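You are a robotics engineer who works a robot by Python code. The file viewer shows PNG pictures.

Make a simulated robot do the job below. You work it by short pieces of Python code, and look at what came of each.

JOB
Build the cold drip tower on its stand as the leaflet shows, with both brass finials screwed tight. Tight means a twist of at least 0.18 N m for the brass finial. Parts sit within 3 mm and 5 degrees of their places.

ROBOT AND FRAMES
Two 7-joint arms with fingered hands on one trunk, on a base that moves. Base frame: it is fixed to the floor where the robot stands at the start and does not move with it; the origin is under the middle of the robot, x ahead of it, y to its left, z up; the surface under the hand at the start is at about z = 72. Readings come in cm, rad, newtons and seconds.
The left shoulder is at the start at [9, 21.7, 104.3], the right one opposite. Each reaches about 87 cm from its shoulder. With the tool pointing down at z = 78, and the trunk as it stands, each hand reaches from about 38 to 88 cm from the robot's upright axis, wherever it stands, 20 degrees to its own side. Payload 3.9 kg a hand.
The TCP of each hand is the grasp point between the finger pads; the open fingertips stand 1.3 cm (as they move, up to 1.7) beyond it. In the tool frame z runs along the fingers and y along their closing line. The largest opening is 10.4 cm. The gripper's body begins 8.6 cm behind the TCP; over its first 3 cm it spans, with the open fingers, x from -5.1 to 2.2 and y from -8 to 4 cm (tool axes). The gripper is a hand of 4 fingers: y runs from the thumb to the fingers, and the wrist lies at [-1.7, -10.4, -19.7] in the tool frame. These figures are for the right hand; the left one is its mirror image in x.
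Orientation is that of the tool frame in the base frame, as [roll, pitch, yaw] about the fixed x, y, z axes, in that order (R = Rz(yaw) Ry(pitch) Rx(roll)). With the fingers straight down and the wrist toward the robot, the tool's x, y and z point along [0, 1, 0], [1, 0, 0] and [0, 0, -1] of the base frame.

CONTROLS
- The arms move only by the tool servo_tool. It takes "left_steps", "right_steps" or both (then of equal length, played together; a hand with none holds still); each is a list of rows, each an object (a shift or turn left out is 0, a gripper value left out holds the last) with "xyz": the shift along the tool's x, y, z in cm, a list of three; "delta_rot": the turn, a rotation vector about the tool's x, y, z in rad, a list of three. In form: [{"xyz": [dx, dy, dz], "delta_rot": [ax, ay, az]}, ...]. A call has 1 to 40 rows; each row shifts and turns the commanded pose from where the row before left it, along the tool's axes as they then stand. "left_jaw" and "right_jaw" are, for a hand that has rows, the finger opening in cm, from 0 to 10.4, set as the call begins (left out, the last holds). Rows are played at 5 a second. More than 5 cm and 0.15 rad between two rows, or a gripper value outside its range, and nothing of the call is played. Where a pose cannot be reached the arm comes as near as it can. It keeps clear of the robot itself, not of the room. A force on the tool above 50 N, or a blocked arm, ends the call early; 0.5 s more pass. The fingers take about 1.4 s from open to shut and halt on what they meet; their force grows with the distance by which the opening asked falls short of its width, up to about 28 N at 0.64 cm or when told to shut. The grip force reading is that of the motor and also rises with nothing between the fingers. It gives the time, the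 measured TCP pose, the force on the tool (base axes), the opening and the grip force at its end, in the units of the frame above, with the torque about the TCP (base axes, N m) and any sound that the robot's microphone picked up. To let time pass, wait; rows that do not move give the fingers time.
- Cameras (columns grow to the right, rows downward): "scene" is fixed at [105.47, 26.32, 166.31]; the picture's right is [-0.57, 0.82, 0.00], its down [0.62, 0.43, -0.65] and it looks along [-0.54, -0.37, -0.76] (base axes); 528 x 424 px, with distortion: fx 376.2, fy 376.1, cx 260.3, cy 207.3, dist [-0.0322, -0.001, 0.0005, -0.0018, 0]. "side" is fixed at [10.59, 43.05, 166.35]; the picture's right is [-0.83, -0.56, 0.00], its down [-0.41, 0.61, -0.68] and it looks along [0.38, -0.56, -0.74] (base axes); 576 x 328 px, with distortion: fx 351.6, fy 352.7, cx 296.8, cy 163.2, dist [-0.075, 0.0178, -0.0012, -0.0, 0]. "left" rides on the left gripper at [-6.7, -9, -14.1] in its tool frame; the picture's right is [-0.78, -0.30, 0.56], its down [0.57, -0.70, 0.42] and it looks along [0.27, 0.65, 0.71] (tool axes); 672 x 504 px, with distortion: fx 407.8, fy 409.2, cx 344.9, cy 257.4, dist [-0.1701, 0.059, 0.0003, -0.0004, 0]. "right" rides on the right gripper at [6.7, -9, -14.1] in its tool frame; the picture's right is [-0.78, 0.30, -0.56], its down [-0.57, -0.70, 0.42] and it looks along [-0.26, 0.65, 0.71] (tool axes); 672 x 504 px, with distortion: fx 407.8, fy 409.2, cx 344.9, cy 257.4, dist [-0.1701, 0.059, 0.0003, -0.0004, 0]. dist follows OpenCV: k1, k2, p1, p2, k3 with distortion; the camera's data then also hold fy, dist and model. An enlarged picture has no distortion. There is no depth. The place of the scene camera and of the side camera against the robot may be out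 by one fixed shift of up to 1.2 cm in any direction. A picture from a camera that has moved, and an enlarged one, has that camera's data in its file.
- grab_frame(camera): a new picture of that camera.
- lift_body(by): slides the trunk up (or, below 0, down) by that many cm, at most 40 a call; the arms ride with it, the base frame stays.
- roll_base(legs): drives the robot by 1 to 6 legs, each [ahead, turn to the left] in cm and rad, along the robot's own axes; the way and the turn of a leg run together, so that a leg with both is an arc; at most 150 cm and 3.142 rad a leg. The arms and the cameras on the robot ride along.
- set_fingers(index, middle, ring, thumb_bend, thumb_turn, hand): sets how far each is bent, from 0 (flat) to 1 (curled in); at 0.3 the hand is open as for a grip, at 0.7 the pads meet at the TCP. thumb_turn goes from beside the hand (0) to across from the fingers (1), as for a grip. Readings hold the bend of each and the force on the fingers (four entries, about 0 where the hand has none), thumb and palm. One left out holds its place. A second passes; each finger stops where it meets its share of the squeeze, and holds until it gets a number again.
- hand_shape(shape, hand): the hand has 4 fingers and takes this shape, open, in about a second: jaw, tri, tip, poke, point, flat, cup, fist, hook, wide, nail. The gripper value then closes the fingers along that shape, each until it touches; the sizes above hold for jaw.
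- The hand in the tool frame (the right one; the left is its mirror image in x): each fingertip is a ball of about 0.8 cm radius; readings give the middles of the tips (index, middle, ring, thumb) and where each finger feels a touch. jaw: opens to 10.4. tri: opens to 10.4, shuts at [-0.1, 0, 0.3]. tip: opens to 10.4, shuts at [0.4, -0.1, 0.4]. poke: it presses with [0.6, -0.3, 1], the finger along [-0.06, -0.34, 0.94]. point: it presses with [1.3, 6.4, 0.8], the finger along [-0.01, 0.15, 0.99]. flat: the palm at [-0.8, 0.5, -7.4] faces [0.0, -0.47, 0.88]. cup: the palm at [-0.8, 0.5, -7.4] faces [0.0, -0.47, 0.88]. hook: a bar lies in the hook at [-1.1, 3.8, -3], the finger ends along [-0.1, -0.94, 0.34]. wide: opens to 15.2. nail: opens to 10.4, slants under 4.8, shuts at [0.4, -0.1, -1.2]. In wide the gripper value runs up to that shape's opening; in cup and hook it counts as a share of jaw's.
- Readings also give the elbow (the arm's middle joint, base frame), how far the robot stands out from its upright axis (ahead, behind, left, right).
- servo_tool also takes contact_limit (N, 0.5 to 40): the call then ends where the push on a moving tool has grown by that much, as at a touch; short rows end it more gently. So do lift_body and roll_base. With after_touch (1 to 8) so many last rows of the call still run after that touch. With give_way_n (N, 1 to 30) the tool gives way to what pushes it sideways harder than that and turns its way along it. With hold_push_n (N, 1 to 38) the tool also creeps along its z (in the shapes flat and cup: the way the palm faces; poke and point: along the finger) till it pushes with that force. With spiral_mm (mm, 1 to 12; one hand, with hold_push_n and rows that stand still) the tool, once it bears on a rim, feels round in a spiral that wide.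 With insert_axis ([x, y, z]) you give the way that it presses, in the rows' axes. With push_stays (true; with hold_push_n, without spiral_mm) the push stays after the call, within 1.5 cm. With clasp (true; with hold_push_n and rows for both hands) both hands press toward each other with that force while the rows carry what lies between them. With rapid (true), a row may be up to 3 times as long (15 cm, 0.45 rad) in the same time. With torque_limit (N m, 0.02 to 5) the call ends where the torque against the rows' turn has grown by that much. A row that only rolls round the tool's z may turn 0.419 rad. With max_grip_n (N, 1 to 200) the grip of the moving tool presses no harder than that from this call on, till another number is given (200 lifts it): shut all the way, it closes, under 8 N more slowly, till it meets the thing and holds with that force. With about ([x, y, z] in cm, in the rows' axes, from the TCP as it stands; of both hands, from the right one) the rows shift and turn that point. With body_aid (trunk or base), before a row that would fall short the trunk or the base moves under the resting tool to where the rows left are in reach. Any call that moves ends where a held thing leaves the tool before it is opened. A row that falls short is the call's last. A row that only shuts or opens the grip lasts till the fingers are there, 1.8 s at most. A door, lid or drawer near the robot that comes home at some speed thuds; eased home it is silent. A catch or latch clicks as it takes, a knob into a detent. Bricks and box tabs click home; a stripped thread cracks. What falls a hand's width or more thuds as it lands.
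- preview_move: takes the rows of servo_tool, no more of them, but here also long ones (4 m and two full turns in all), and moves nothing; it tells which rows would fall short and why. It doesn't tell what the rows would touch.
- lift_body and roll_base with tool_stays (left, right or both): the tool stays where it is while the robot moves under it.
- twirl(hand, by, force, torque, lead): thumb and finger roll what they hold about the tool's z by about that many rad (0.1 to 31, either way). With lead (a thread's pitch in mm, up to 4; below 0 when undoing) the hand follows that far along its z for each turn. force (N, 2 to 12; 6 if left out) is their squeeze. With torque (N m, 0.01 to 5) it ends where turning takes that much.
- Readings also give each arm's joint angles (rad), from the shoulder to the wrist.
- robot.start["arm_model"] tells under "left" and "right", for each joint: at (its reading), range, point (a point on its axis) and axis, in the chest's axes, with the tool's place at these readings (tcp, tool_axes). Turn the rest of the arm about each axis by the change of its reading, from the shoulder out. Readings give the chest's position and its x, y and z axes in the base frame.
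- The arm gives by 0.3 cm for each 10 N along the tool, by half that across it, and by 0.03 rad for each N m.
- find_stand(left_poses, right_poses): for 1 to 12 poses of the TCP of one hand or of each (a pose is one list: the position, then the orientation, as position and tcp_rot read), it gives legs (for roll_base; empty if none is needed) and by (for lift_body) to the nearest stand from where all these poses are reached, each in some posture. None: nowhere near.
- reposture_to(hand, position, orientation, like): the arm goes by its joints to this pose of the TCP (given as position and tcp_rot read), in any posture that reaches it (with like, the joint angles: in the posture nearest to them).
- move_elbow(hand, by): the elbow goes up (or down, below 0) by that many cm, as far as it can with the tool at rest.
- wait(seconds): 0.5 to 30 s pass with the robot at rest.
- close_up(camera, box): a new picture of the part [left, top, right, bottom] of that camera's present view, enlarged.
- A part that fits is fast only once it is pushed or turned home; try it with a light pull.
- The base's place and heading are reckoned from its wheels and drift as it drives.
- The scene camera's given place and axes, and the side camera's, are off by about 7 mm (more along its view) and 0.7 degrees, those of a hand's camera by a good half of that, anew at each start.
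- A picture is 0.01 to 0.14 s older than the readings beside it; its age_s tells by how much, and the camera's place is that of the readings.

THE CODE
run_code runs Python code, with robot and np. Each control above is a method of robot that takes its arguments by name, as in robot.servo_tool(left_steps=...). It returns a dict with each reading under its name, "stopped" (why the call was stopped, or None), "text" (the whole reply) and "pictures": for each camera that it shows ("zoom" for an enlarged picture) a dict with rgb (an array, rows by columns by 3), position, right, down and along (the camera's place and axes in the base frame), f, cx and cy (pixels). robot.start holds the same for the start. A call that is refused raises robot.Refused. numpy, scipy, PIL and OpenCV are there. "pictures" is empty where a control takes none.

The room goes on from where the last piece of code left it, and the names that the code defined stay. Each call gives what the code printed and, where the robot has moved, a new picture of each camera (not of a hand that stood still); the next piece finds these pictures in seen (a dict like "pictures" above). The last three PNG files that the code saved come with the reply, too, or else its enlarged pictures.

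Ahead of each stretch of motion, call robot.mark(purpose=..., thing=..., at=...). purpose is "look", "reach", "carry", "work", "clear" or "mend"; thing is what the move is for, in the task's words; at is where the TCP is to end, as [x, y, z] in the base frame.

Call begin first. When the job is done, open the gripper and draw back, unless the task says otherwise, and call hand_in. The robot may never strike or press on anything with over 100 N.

Request:
begin()

```text
The code runs in /workdir/runs/start0.
time_s: 0.0
left_position: [58.52, 16.34, 120.74]
left_tcp_rot: [3.141, -0.001, 1.571]
left_ft_force: [-0.2, -0.3, -0.4]
left_torque: [0.03, -0.03, -0.02]
left_opening: 10.36
left_grasp_force: 0.0
left_shape: jaw
left_bend: [0.3, 0.3, 0.3, 0.3, 0.98]
left_finger forces: [0.0, 0.0, 0.1, 0.0, 0.0, 0.0]
left_fingertips: [[-1.18, 5.87, 0.28], [1.12, 6.02, 0.43], [3.51, 5.97, 0.02], [0.06, -6.05, 0.08]]
left_joint angles: [1.642, 0.89, -0.541, 1.55, 1.196, -2.011, 0.812]
left_elbow: [33.78, 34.52, 112.73]
right_position: [54.21, -26.42, 121.65]
right_tcp_rot: [-3.14, -0.001, 1.573]
right_ft_force: [0.3, 0.2, -0.6]
right_torque: [0.0, -0.02, 0.03]
right_opening: 10.36
right_grasp_force: 0.0
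right_shape: jaw
right_bend: [0.3, 0.3, 0.3, 0.3, 0.98]
right_finger forces: [0.0, 0.1, 0.1, 0.1, 0.0, 0.0]
right_fingertips: [[1.14, 5.84, 0.26], [-1.16, 5.99, 0.39], [-3.54, 5.89, 0.03], [-0.03, -6.04, 0.09]]
right_joint angles: [1.691, 1.278, -0.621, 1.281, -1.766, 1.89, -2.796]
right_elbow: [26.13, -42.25, 115.59]
trunk travel left (down, up): [-47.5, 46.5]
robot x, y, heading: [-0.14, 0.19, -0.0]
stands out: [66.1, 23.5, 42.6, 49.6]
chest position: [-0.03, -0.1, 102.21]
chest axes: [[1.0, 0.0, -0.0002], [0.0, 1.0, 0.0], [0.0002, 0.0, 1.0]]
at 0 s; pictures: scene, right, left, side
```

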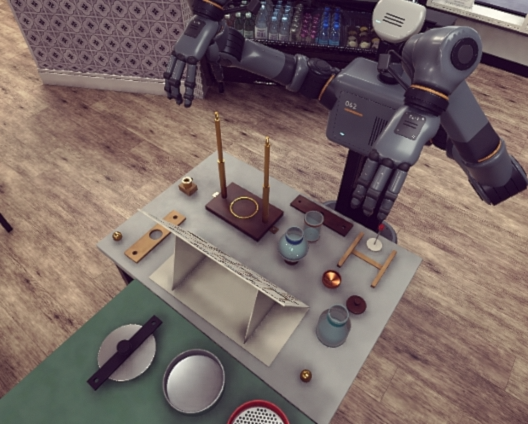

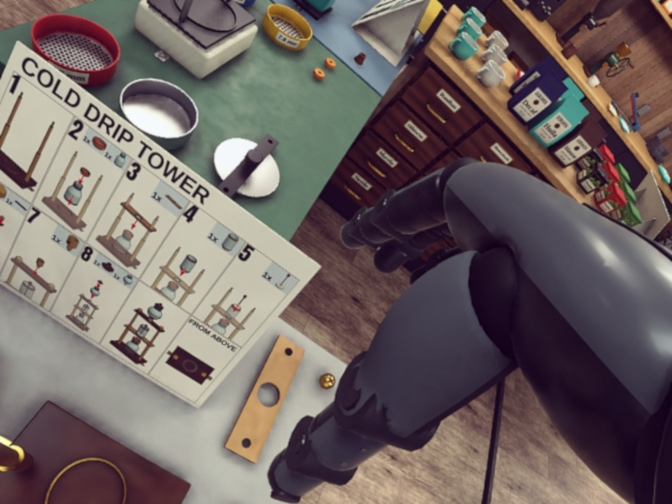

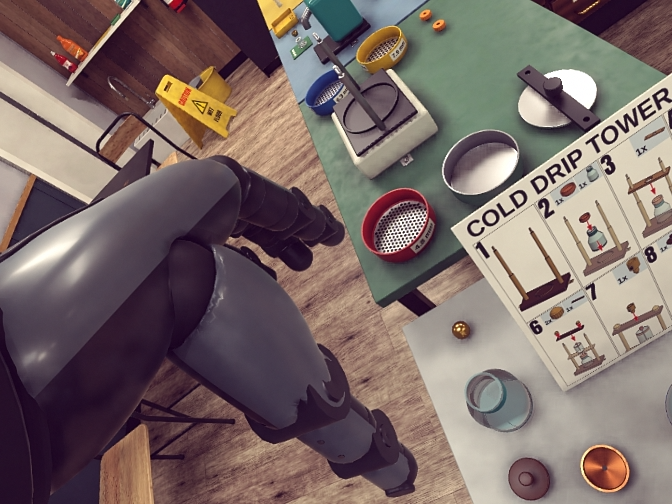

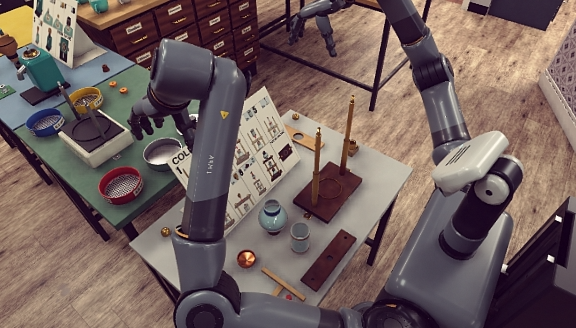

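```python
from PIL import Image
import cv2, os
print(robot.start.keys())
print(robot.start["arm_model"])
def zoom(cam, box, name=None):
    r = robot.close_up(camera=cam, box=box)
    p = r["pictures"]["zoom"]
    if name: Image.fromarray(p["rgb"]).save(name)
    return p
z1=zoom("right",[0,30,200,230],"a.png")
z2=zoom("right",[0,180,180,360],"b.png")
z3=zoom("right",[130,190,330,410],"c.png")
print({k:(v if k!='rgb' else v.shape) for k,v in z1.items()})
```

```text
dict_keys(['stopped', 'text', 'time_s', 'left_position', 'left_tcp_rot', 'left_ft_force', 'left_torque', 'left_opening', 'left_grasp_force', 'left_shape', 'left_bend', 'left_finger forces', 'left_fingertips', 'left_joint angles', 'left_elbow', 'right_position', 'right_tcp_rot', 'right_ft_force', 'right_torque', 'right_opening', 'right_grasp_force', 'right_shape', 'right_bend', 'right_finger forces', 'right_fingertips', 'right_joint angles', 'right_elbow', 'trunk travel left (down, up)', 'robot x, y, heading', 'stands out', 'chest position', 'chest axes', 'pictures', 'arm_model'])
{'left': {'at': [1.64201, 0.89029, -0.54035, 1.54985, 1.19607, -2.0101, 0.81123], 'range': [[-1.15192, 2.96706], [-0.40143, 2.56563], [-2.56563, 2.56563], [0.03491, 2.51327], [-2.86234, 2.86234], [-2.00713, 2.00713], [-3.00197, 3.00197]], 'point': [[6.98, 15.36, 0.01], [9.03, 21.66, 2.11], [16.22, 26.12, 4.03], [33.66, 34.54, 10.62], [38.75, 28.96, 19.03], [47.92, 17.99, 38.28], [51.23, 17.99, 33.89]], 'axis': [[0.0001, -0.9554, -0.2955], [-0.0713, -0.2947, 0.9529], [-0.8286, -0.5143, -0.2211], [0.5128, -0.539, -0.6682], [-0.2418, 0.6562, -0.7148], [-0.579, -0.6888, -0.4364], [-0.6019, 0.0, 0.7986]], 'slides': [False, False, False, False, False, False, False], 'tcp': [58.37, 16.31, 18.63], 'tool_axes': [[-0.0001, 1.0, -0.0001], [1.0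, 0.0001, 0.0001], [0.0001, -0.0001, -1.0]]}, 'right': {'at': [1.6921, 1.27776, -0.62186, 1.2809, -1.76592, 1.89037, -2.79549], 'range': [[-1.15192, 2.96706], [-0.40143, 2.56563], [-2.56563, 2.56563], [0.03491, 2.51327], [-2.86234, 2.86234], [-2.00713, 2.00713], [-3.00197, 3.00197]], 'point': [[6.98, -15.35, 0.01], [9.02, -21.62, 2.21], [13.83, -28.32, 4.9], [26.2, -42.26, 13.34], [33.17, -41.43, 22.21], [43.64, -28.17, 39.22], [46.95, -28.17, 34.83]], 'axis': [[-0.0001, -0.9553, 0.2956], [0.1211, -0.2934, -0.9483], [0.5548, -0.7722, 0.3098], [-0.7396, -0.2872, 0.6087], [0.5238, 0.3223, 0.7885], [-0.2712, 0.9406, -0.2043], [0.6021, 0.0002, -0.7984]], 'slides': [False, False, False, False, False, False, False], 'tcp': [54.09, -26.49, 19.57], 'tool_axes': [[-0.0004, 1.0, -0.0001], [1.0, 0.0004, 0.0004], [0.0004, -0.0001, -1.0]]}}
{'position': array([ 45.17, -19.88, 135.89]), 'right': array([ 0.2978, -0.7748,  0.5577]), 'down': array([-0.7009, -0.5741, -0.4233]), 'along': array([ 0.6481, -0.265 , -0.714 ]), 'f': 895.5, 'cx': 866.3, 'cy': 566.8, 'age_s': 0.018, 'rgb': (506, 672, 3)}
at 0 s; pictures: a.png, b.png, c.png
```

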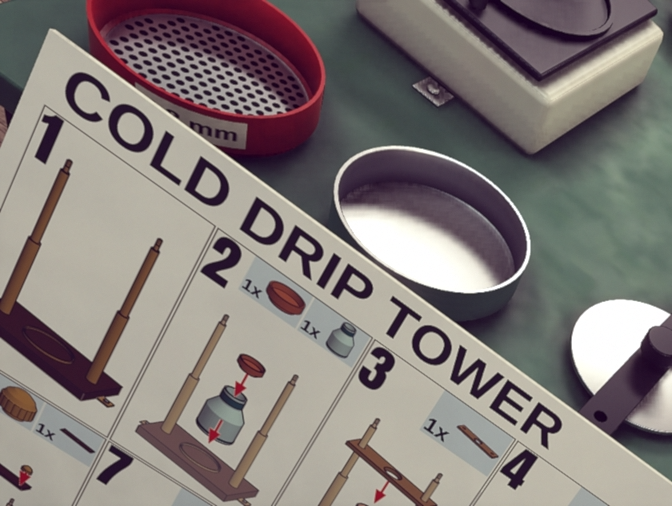

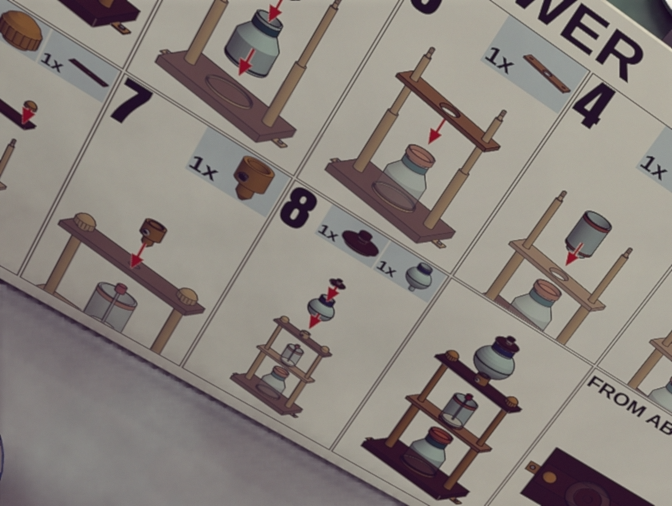

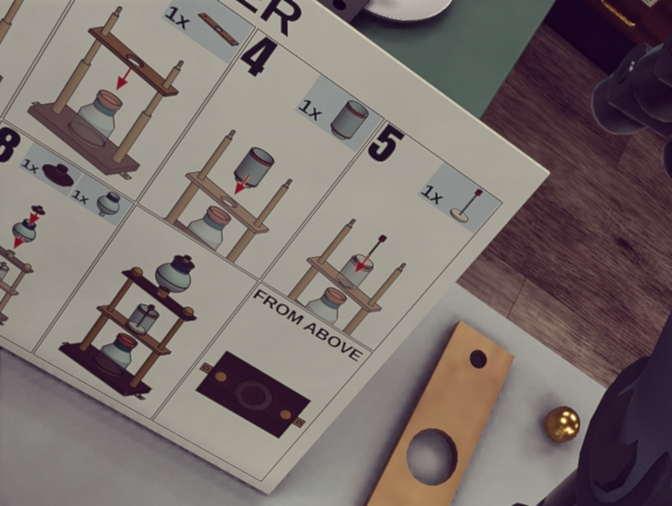

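```python
def rot_save(p,name,ang,scale=1.5):
    im=Image.fromarray(p['rgb']).rotate(ang,resample=Image.BICUBIC,expand=True)
    im=im.resize((int(im.width*scale),int(im.height*scale)),Image.LANCZOS); im.save(name)
rot_save(zoom("right",[35,115,135,235]),"a.png",28)
rot_save(zoom("right",[90,150,190,280]),"b.png",28)
rot_save(zoom("left",[520,280,630,390]),"c.png",-28)
```

```text
at 0 s; pictures: a.png, b.png, c.png
```

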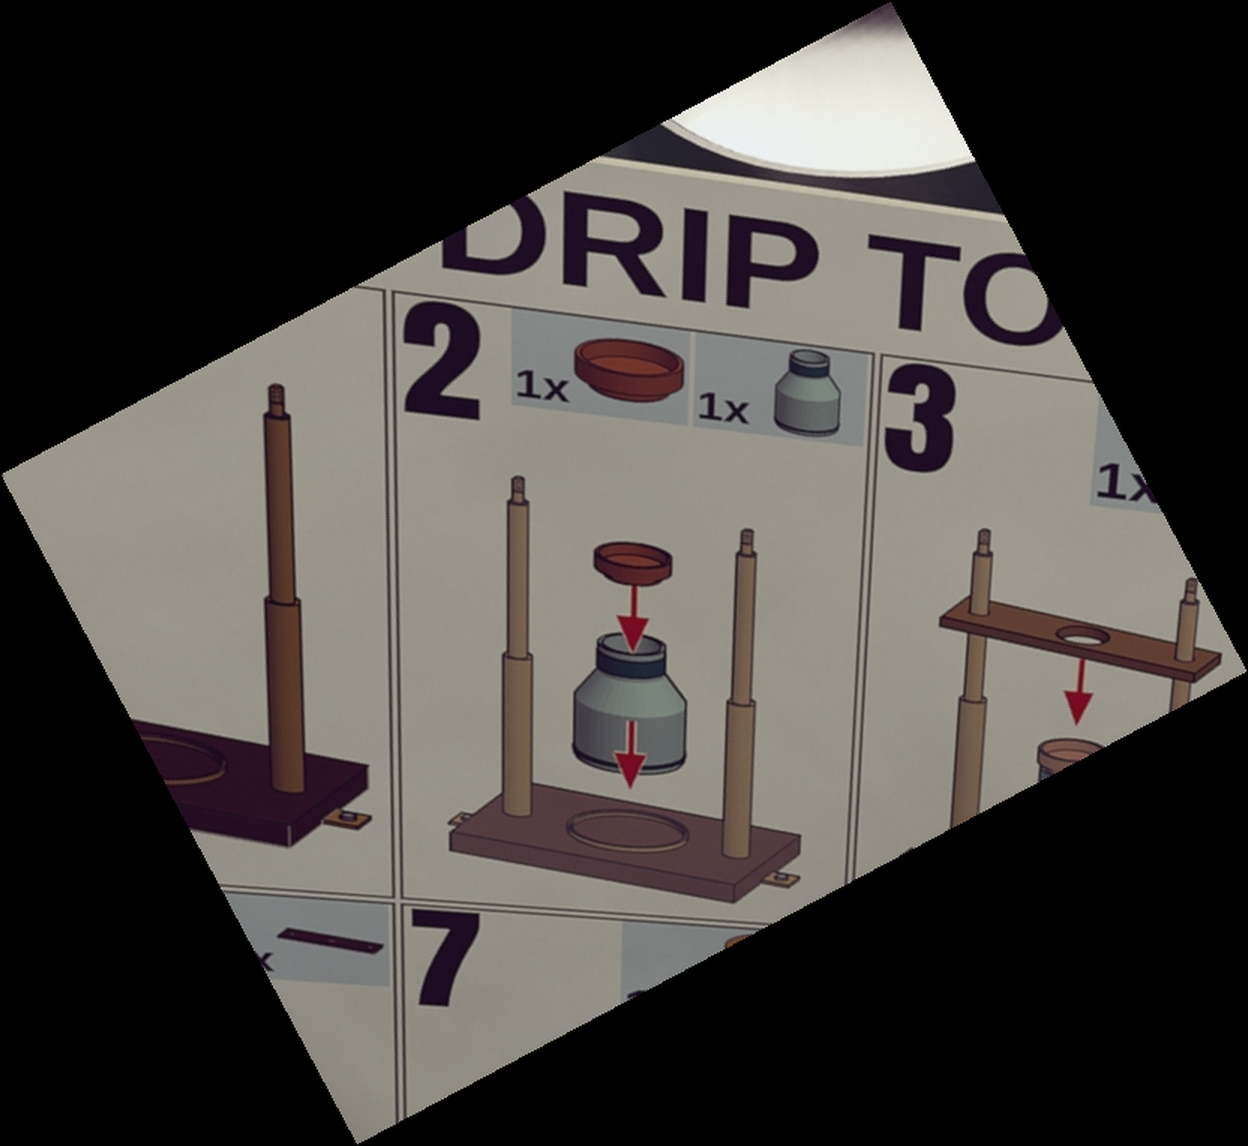

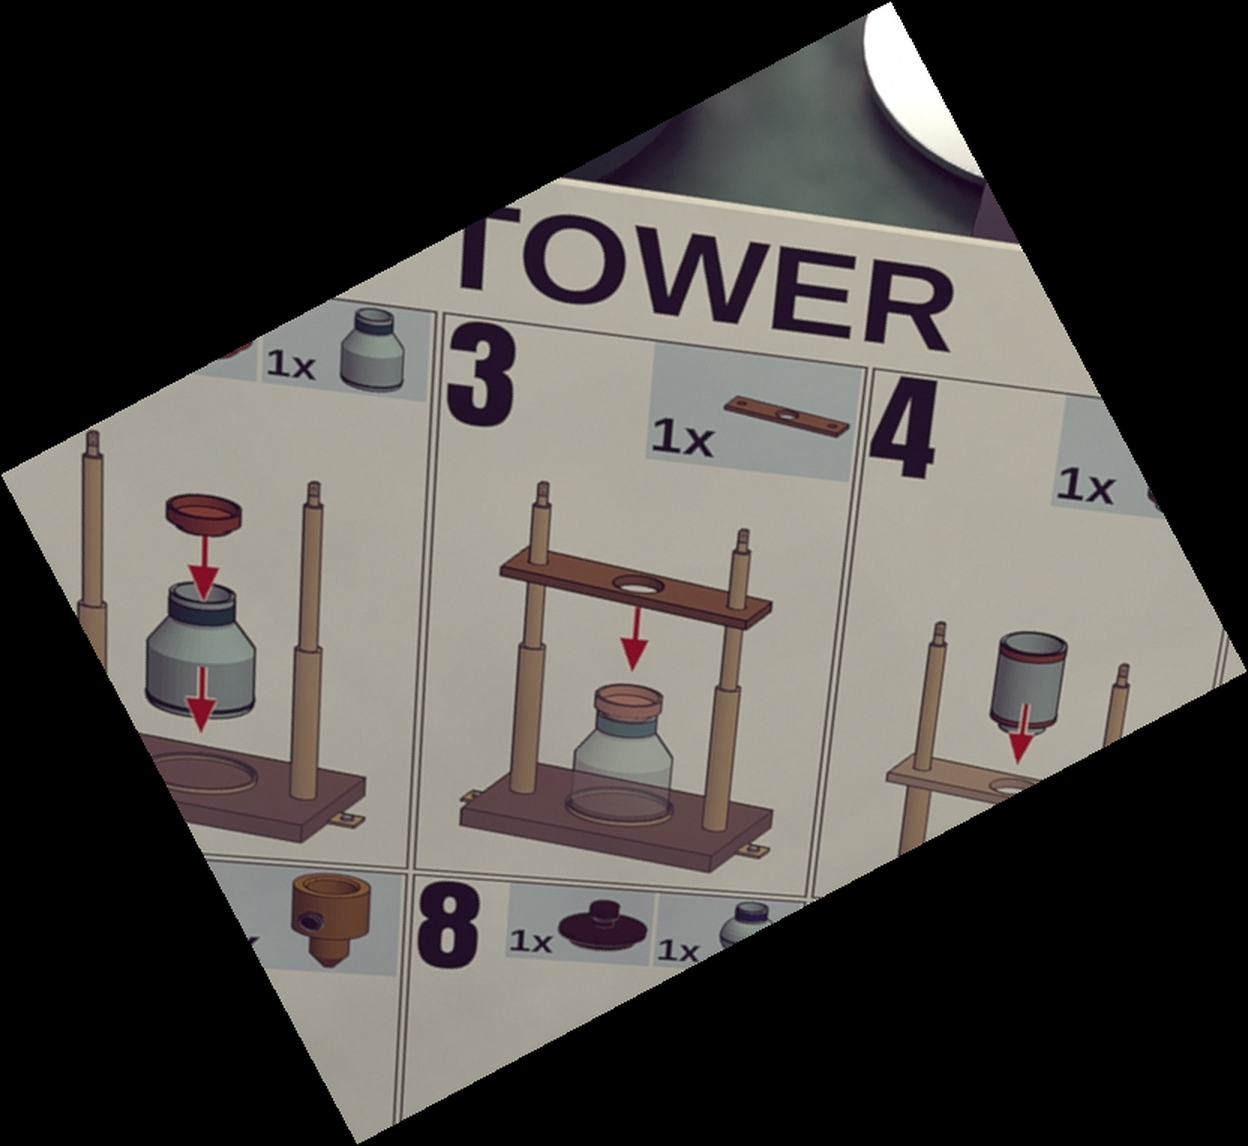

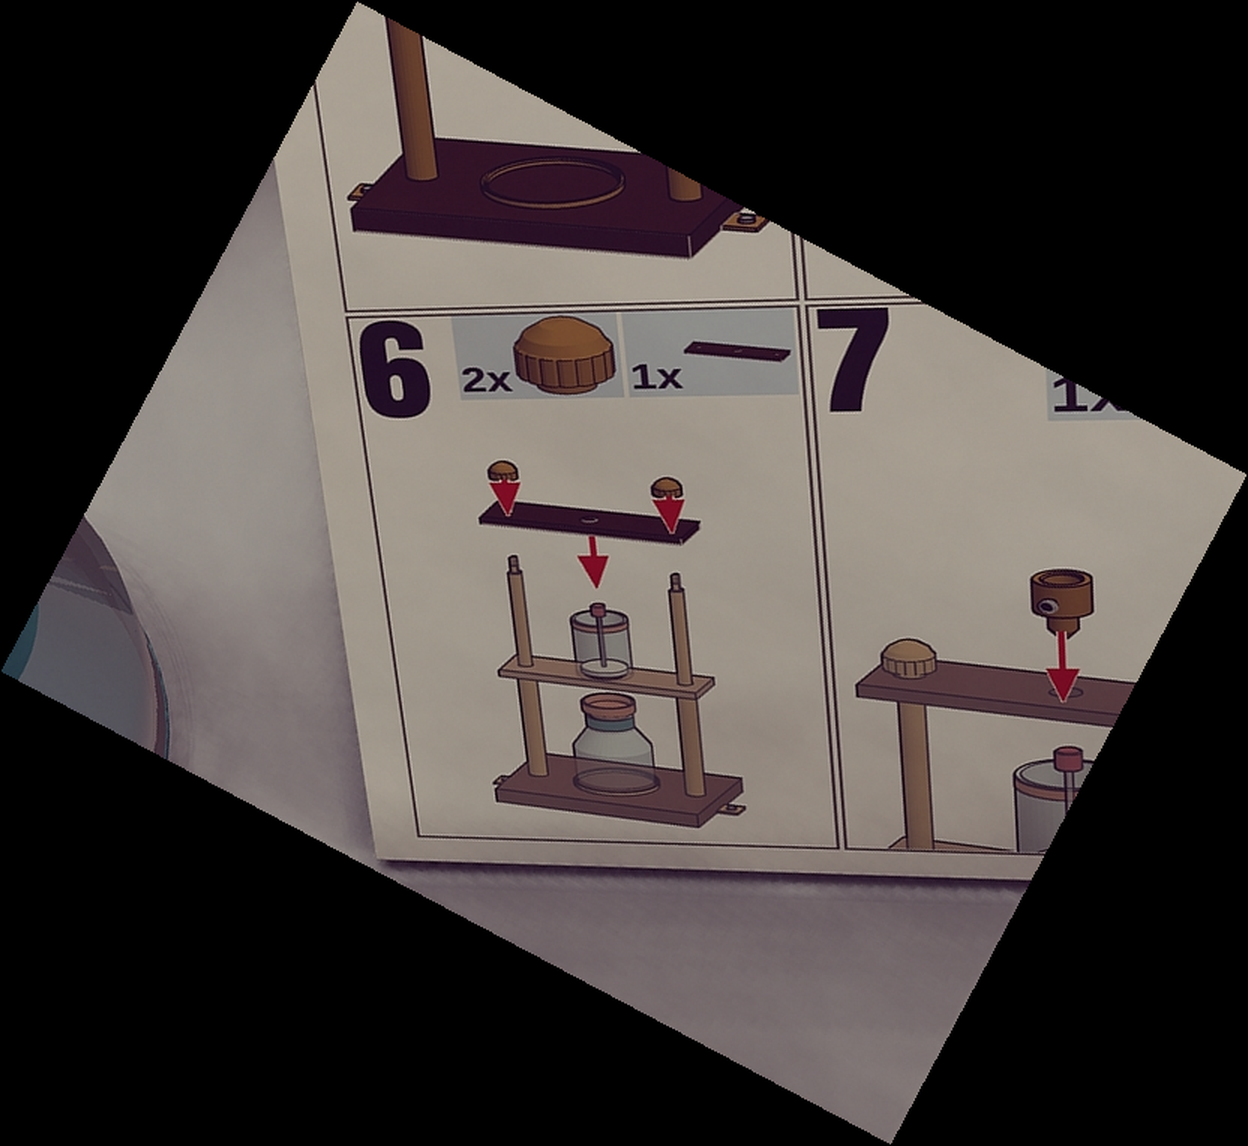

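```python
rot_save(zoom("right",[150,195,250,315]),"a.png",28)
rot_save(zoom("right",[200,230,305,350]),"b.png",28)
rot_save(zoom("right",[55,235,175,370]),"c.png",28)
```

```text
at 0 s; pictures: a.png, b.png, c.png
```

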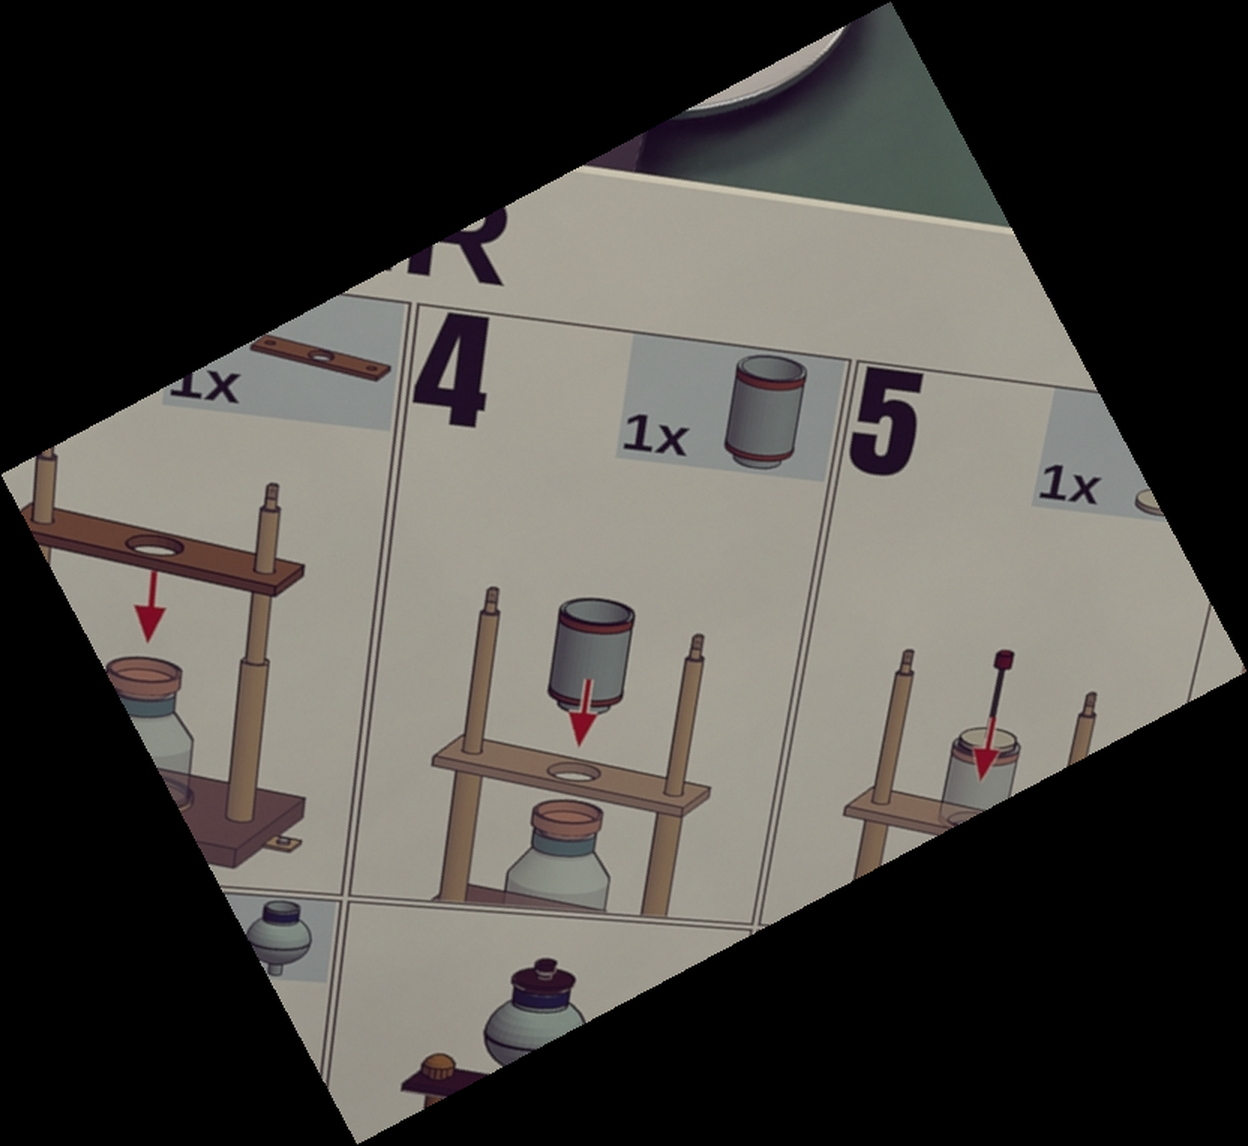

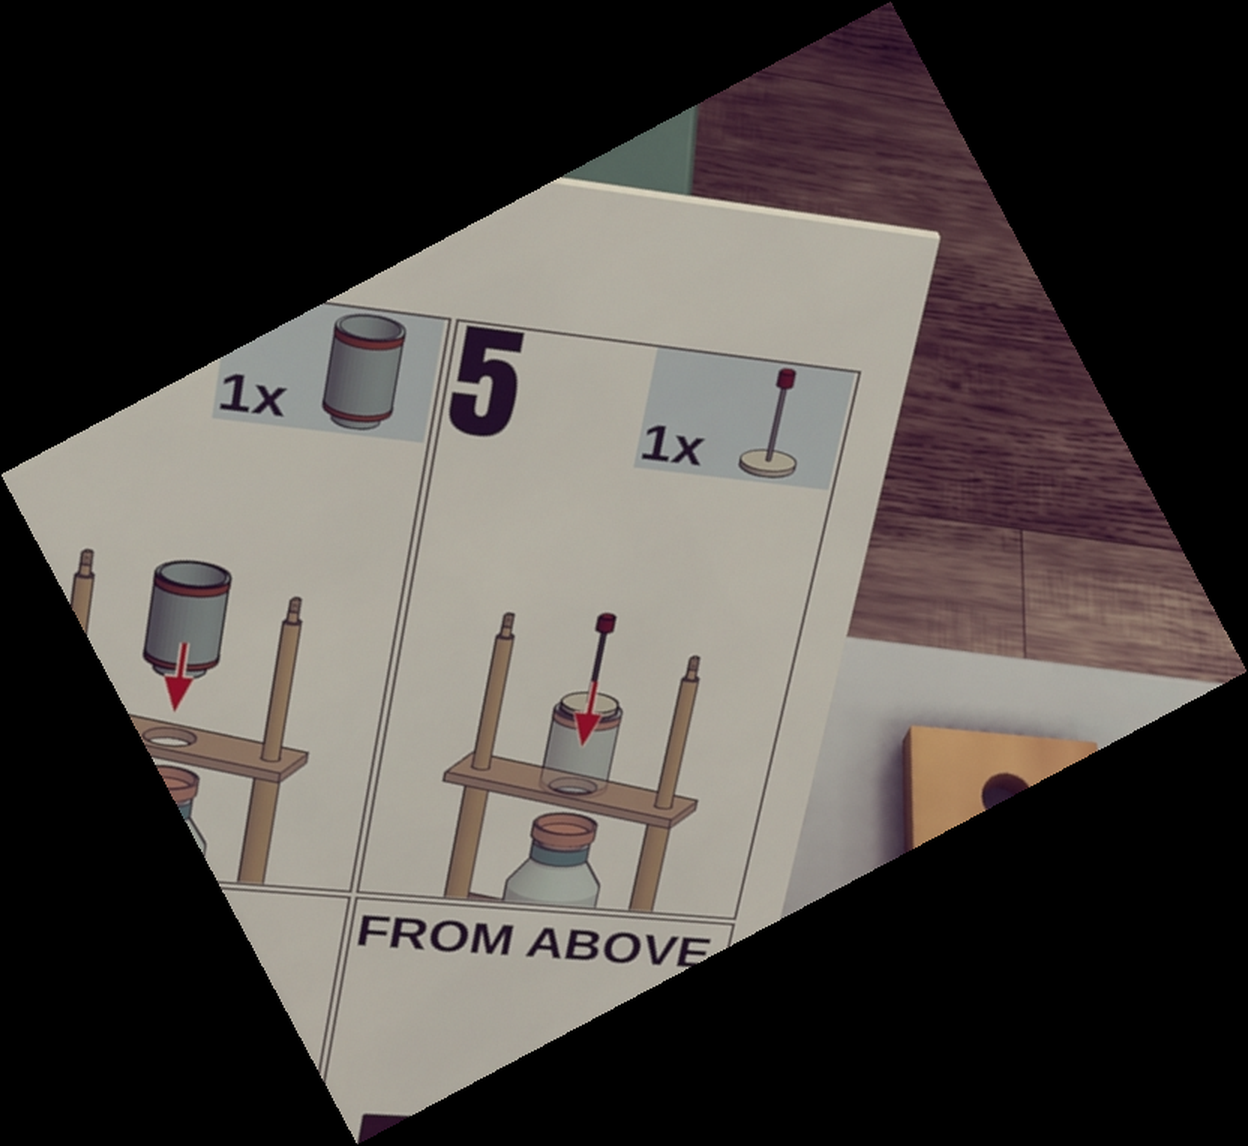

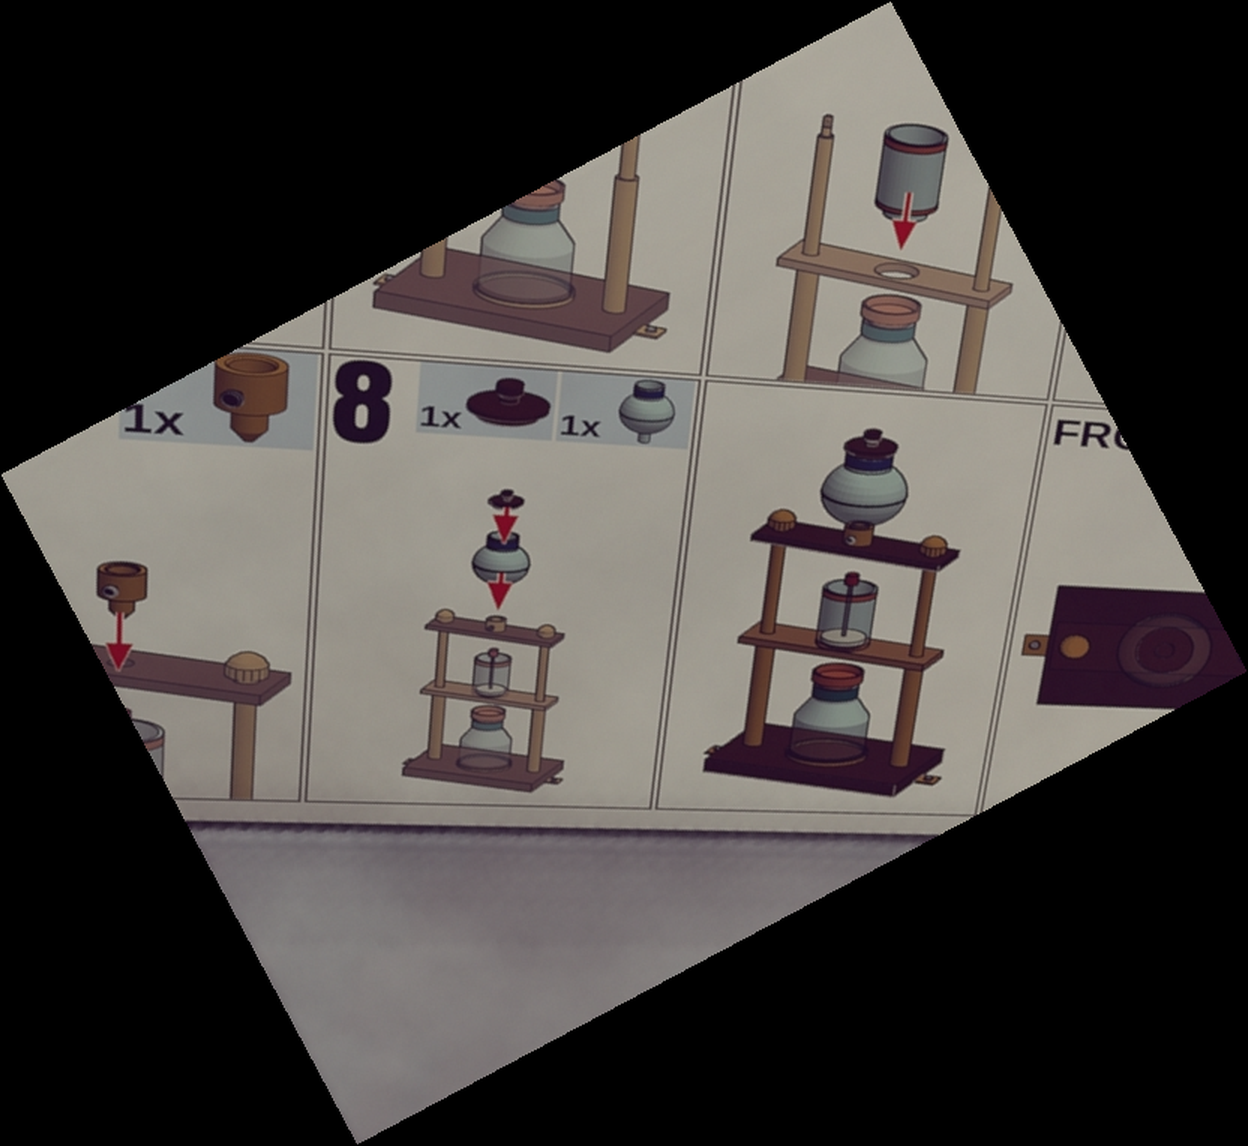

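```python
zoom("scene",[90,160,230,280],"a.png")
zoom("scene",[180,100,320,260],"b.png")
zoom("scene",[270,190,420,350],"c.png")
```

```text
at 0 s; pictures: a.png, b.png, c.png
```

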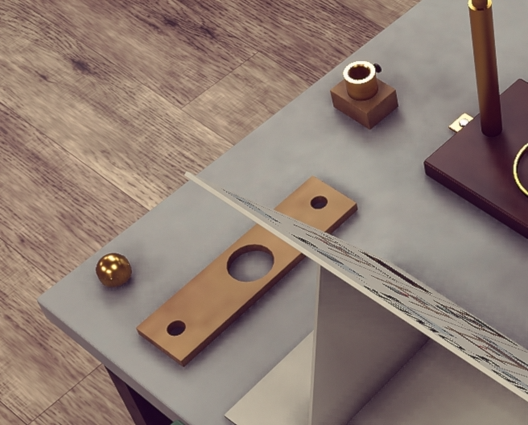

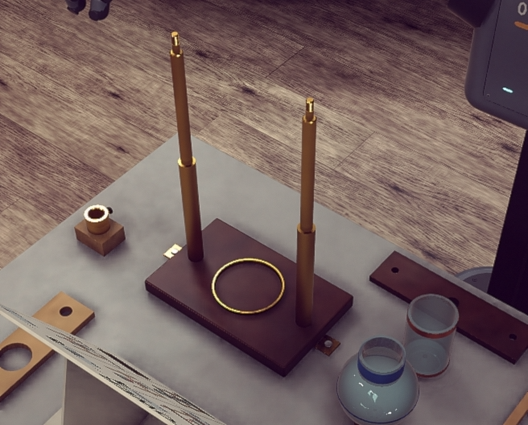

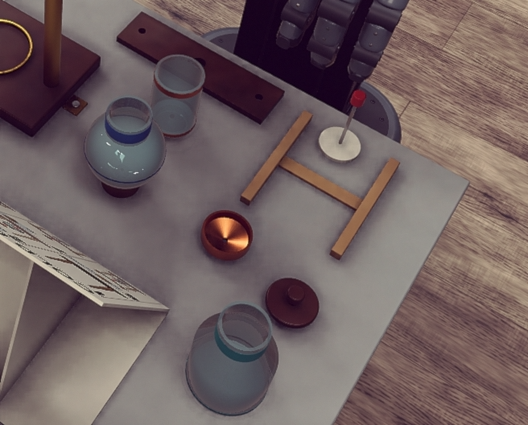

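```python
def up(p,name,s=2):
    im=Image.fromarray(p['rgb']); im.resize((int(im.width*s),int(im.height*s)),Image.LANCZOS).save(name)
up(zoom("scene",[325,210,415,300]),"a.png")
up(zoom("side",[225,180,375,310]),"b.png")
up(zoom("side",[265,85,415,230]),"c.png")
```

```text
at 0 s; pictures: a.png, b.png, c.png
```

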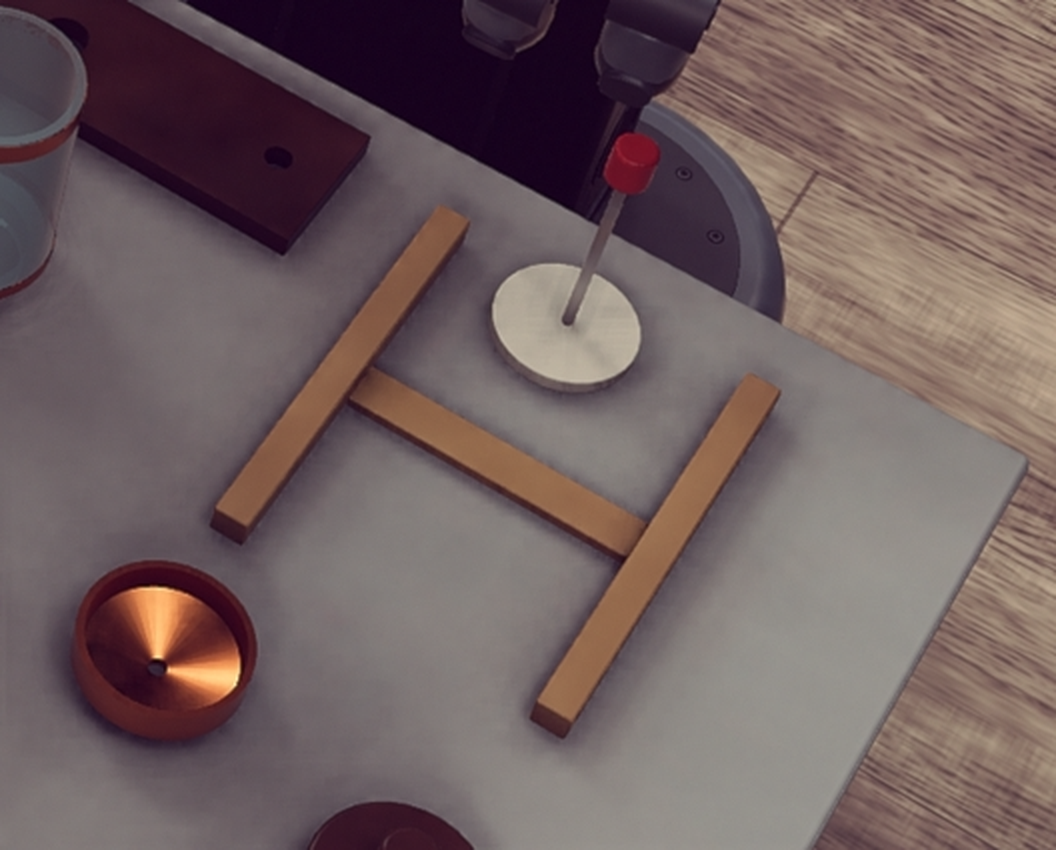

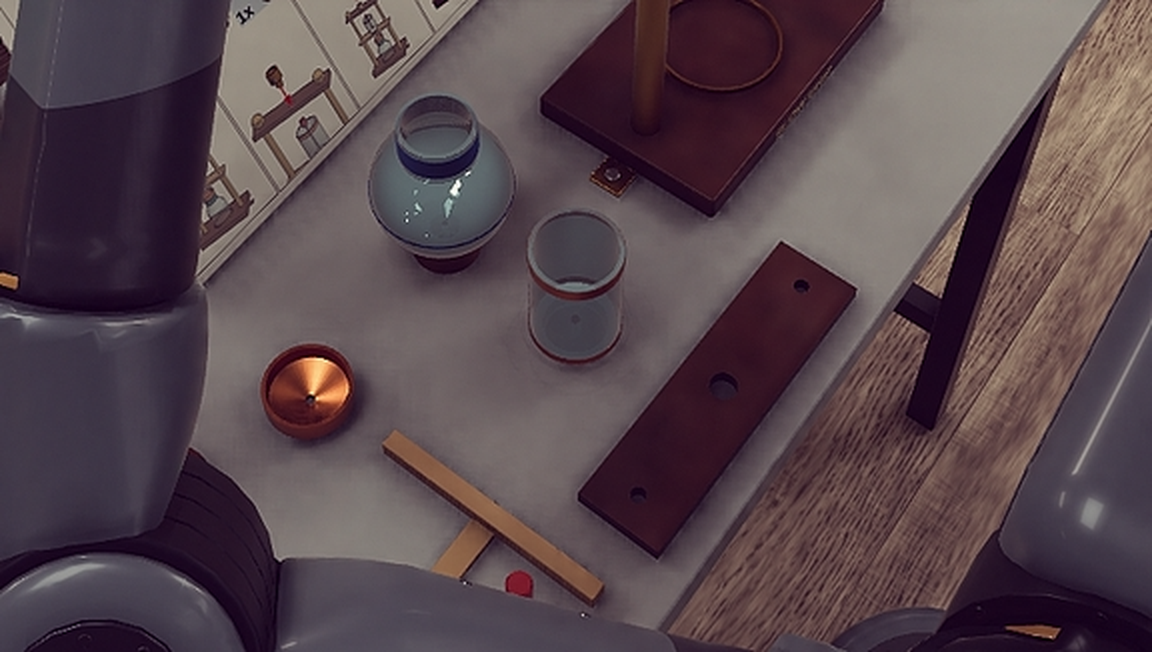

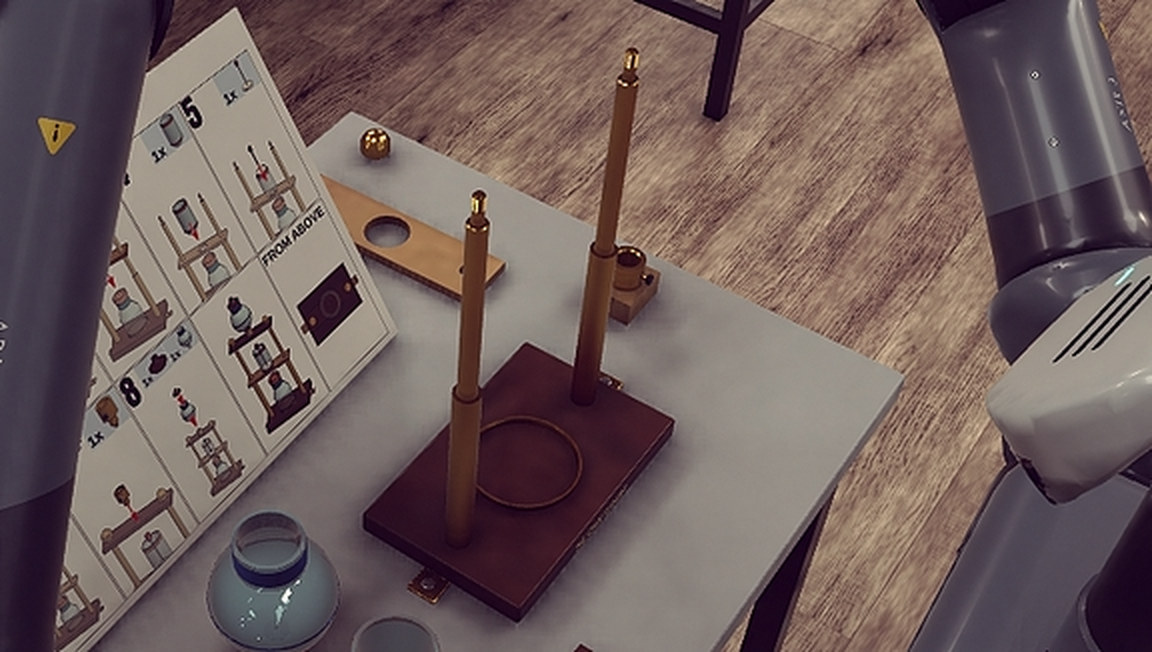

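```python
from scipy.spatial.transform import Rotation as Rot
from scipy.optimize import least_squares
from PIL import ImageDraw
import pickle
np.set_printoptions(precision=3,suppress=True,linewidth=160)
ST={'r':robot.start}
def pose(h,r=None):
    r=r or ST['r']
    return np.array(r[h+'_position'],float), Rot.from_euler('xyz',r[h+'_tcp_rot']).as_matrix()
IM={}
def snap(cam,box,key):
    r=robot.close_up(camera=cam,box=[int(round(b)) for b in box])
    p=dict(r['pictures']['zoom']); p['cam']=cam
    if cam in('left','right'): p['tp'],p['tR']=pose(cam)
    IM[key]=p
    return p
def show(key,name,s=2,grid=50,pts=None,gamma=0.8,lines=None,crop=None):
    p=IM[key]; a=(255*(p['rgb']/255.)**gamma).astype(np.uint8)
    im=Image.fromarray(a); im=im.resize((int(im.width*s),int(im.height*s)),Image.BICUBIC)
    d=ImageDraw.Draw(im)
    if grid:
        for x in range(0,a.shape[1],grid):
            d.text(((x+.5)*s+2,0),str(x),fill=(0,255,0))
            for y in range(0,a.shape[0],grid):
                X,Y=(x+.5)*s,(y+.5)*s
                d.line([X-3,Y,X+3,Y],fill=(0,255,0)); d.line([X,Y-3,X,Y+3],fill=(0,255,0))
        for y in range(0,a.shape[0],grid): d.text((0,(y+.5)*s+2),str(y),fill=(0,255,0))
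    if pts is not None:
        for q in pts:
            X,Y=(q[0]+.5)*s,(q[1]+.5)*s
            d.ellipse([X-1.2,Y-1.2,X+1.2,Y+1.2],fill=(255,0,255))
    if lines is not None:
        for L in lines:
            d.line([((q[0]+.5)*s,(q[1]+.5)*s) for q in L],fill=(0,255,255))
    if crop: im=im.crop([int(c*s) for c in crop])
    im.save(name)
r=robot.close_up(camera='scene',box=[190,100,278,170]); print(r.keys()); print(r['text'])
print({k:{kk:vv for kk,vv in v.items() if kk!='rgb'} for k,v in robot.start['pictures'].items()})
snap('scene',[195,100,283,171],'s_top'); show('s_top','a.png')
snap('scene',[200,175,288,246],'s_base'); show('s_base','b.png')
snap('side',[285,165,381,220],'d_base'); show('d_base','c.png')
```

```text
dict_keys(['stopped', 'text', '5.98 times; it has an f, cx and cy of its own', 'pictures'])
5.98 times; it has an f, cx and cy of its own
{'scene': {'position': array([105.47,  26.32, 166.31]), 'right': array([-0.569,  0.823,  0.   ]), 'down': array([ 0.625,  0.432, -0.651]), 'along': array([-0.535, -0.37 , -0.759]), 'f': 376.2, 'cx': 260.3, 'cy': 207.3, 'fy': 376.1, 'dist': array([-0.032, -0.001,  0.001, -0.002,  0.   ]), 'model': 'radial', 'age_s': 0.036}, 'right': {'position': array([ 45.17, -19.88, 135.89]), 'right': array([ 0.298, -0.775,  0.558]), 'down': array([-0.701, -0.574, -0.423]), 'along': array([ 0.648, -0.265, -0.714]), 'f': 407.8, 'cx': 344.9, 'cy': 257.4, 'fy': 409.2, 'dist': array([-0.17 ,  0.059,  0.   , -0.   ,  0.   ]), 'model': 'radial', 'age_s': 0.018}, 'left': {'position': array([ 49.45,   9.45, 135.08]), 'right': array([-0.296, -0.776, -0.557]), 'down': array([-0.702,  0.573, -0.424]), 'along': array([ 0.648,  0.266, -0.714]), 'f': 407.8, 'cx': 344.9, 'cy': 257.4, 'fy': 409.2, 'dist': array([-0.17 ,  0.059,  0.   , -0.   ,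  0.   ]), 'model': 'radial', 'age_s': 0.05}, 'side': {'position': array([ 10.59,  43.05, 166.35]), 'right': array([-0.827, -0.562,  0.   ]), 'down': array([-0.414,  0.609, -0.676]), 'along': array([ 0.38 , -0.559, -0.737]), 'f': 351.6, 'cx': 296.8, 'cy': 163.2, 'fy': 352.7, 'dist': array([-0.075,  0.018, -0.001, -0.   ,  0.   ]), 'model': 'radial', 'age_s': 0.05}}
at 0 s; pictures: a.png, b.png, c.png
```

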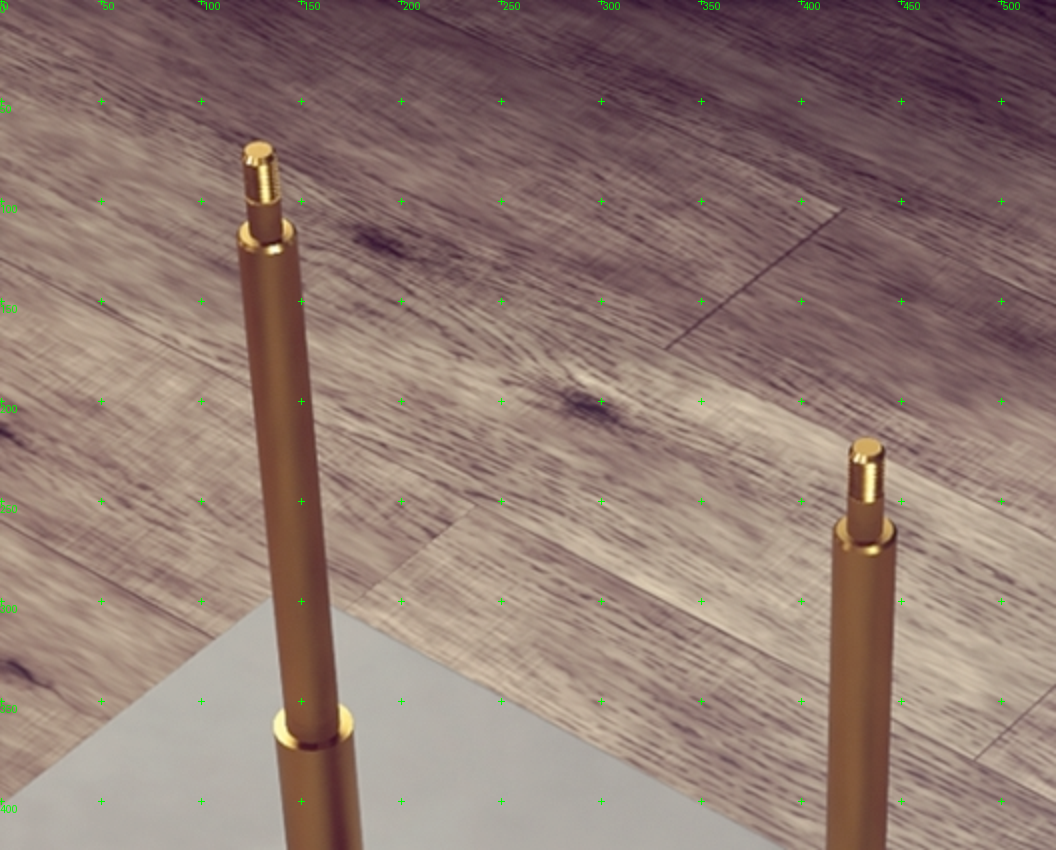

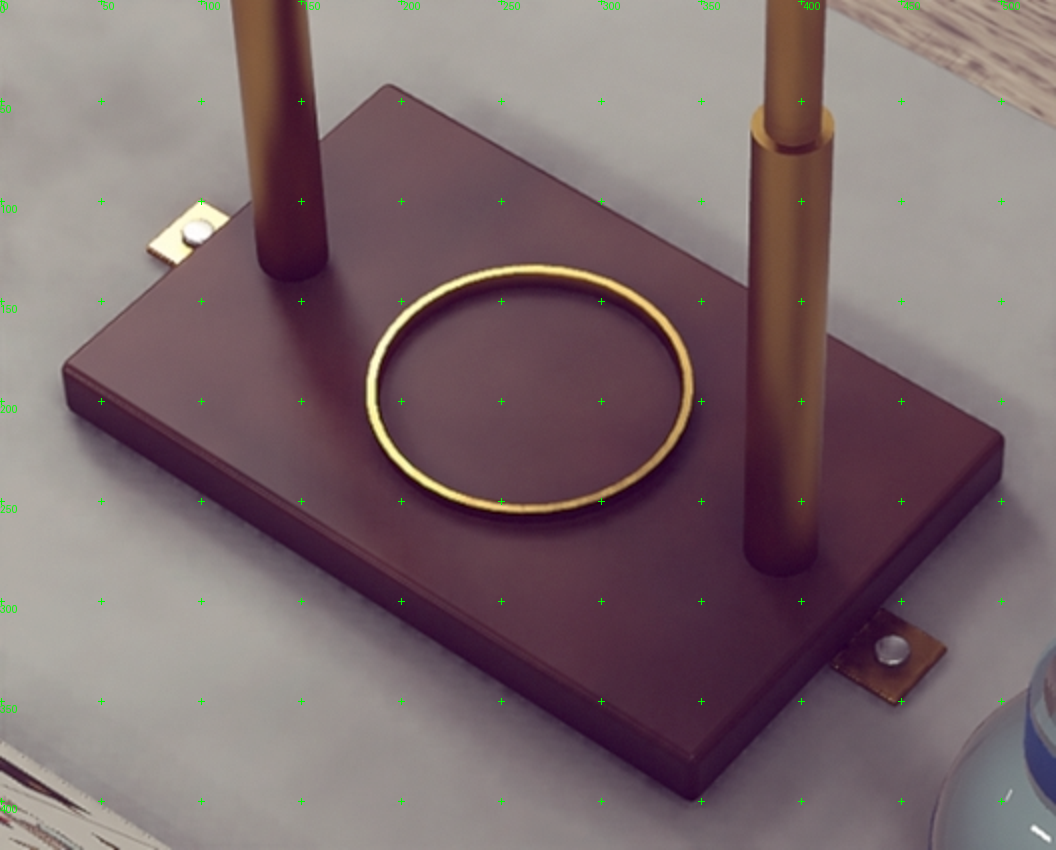

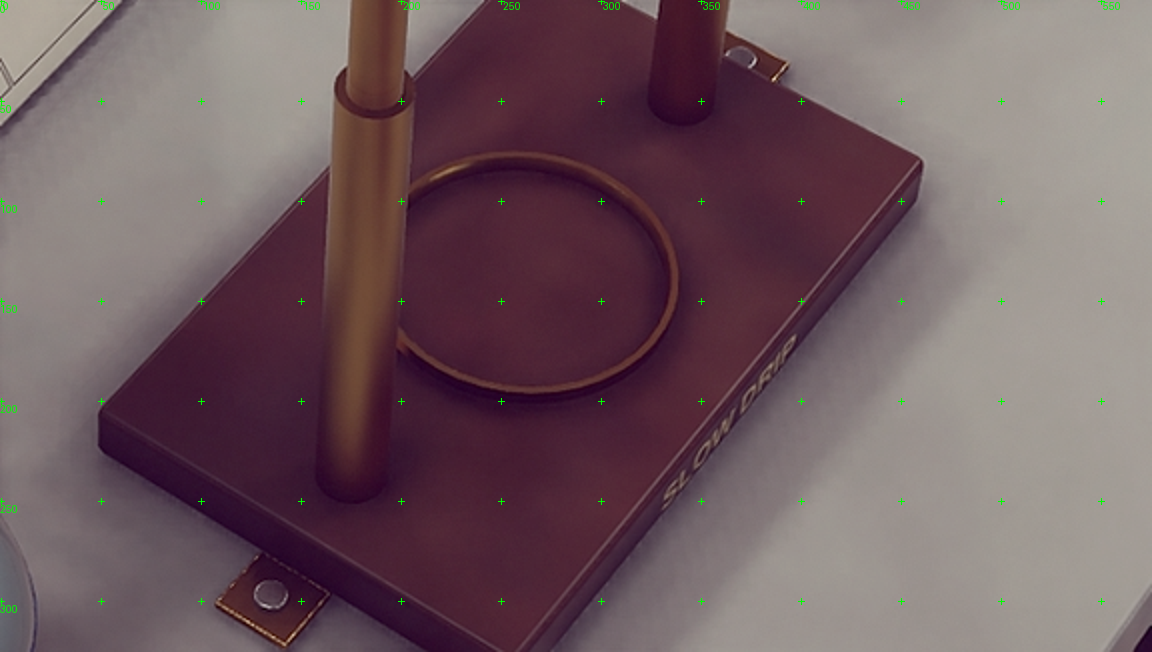

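```python
OBS=[]  # (key, name, u, v)
def ob(key,s=2,**kw):
    for n,(X,Y) in kw.items():
        OBS[:]=[o for o in OBS if not(o[0]==key and o[1]==n)]
        OBS.append((key,n,X/s-.5,Y/s-.5))
ob('s_top',studR=(258,150),studL=(867,446),shR=(267,232),shL=(865,531),midR=(313.5,724))
ob('s_base',midL=(793,127),ring=(529.5,389),footR=(292,255),footL=(781,549),scrL=(892,650),scrR=(198,231),bNR=(389,84),bFR=(62,368),bNL=(1005,437))
ob('d_base',midL=(375,92),footL=(352,471),footR=(682,99),scrL=(270,594),bNR=(924,160),bFL=(98,411))
snap('side',[290,90,386,145],'d_top'); show('d_top','a.png')
snap('side',[280,215,376,295],'d_board'); show('d_board','b.png')
snap('scene',[275,185,363,256],'s_board'); show('s_board','c.png')
```

```text
at 0 s; pictures: a.png, b.png, c.png
```

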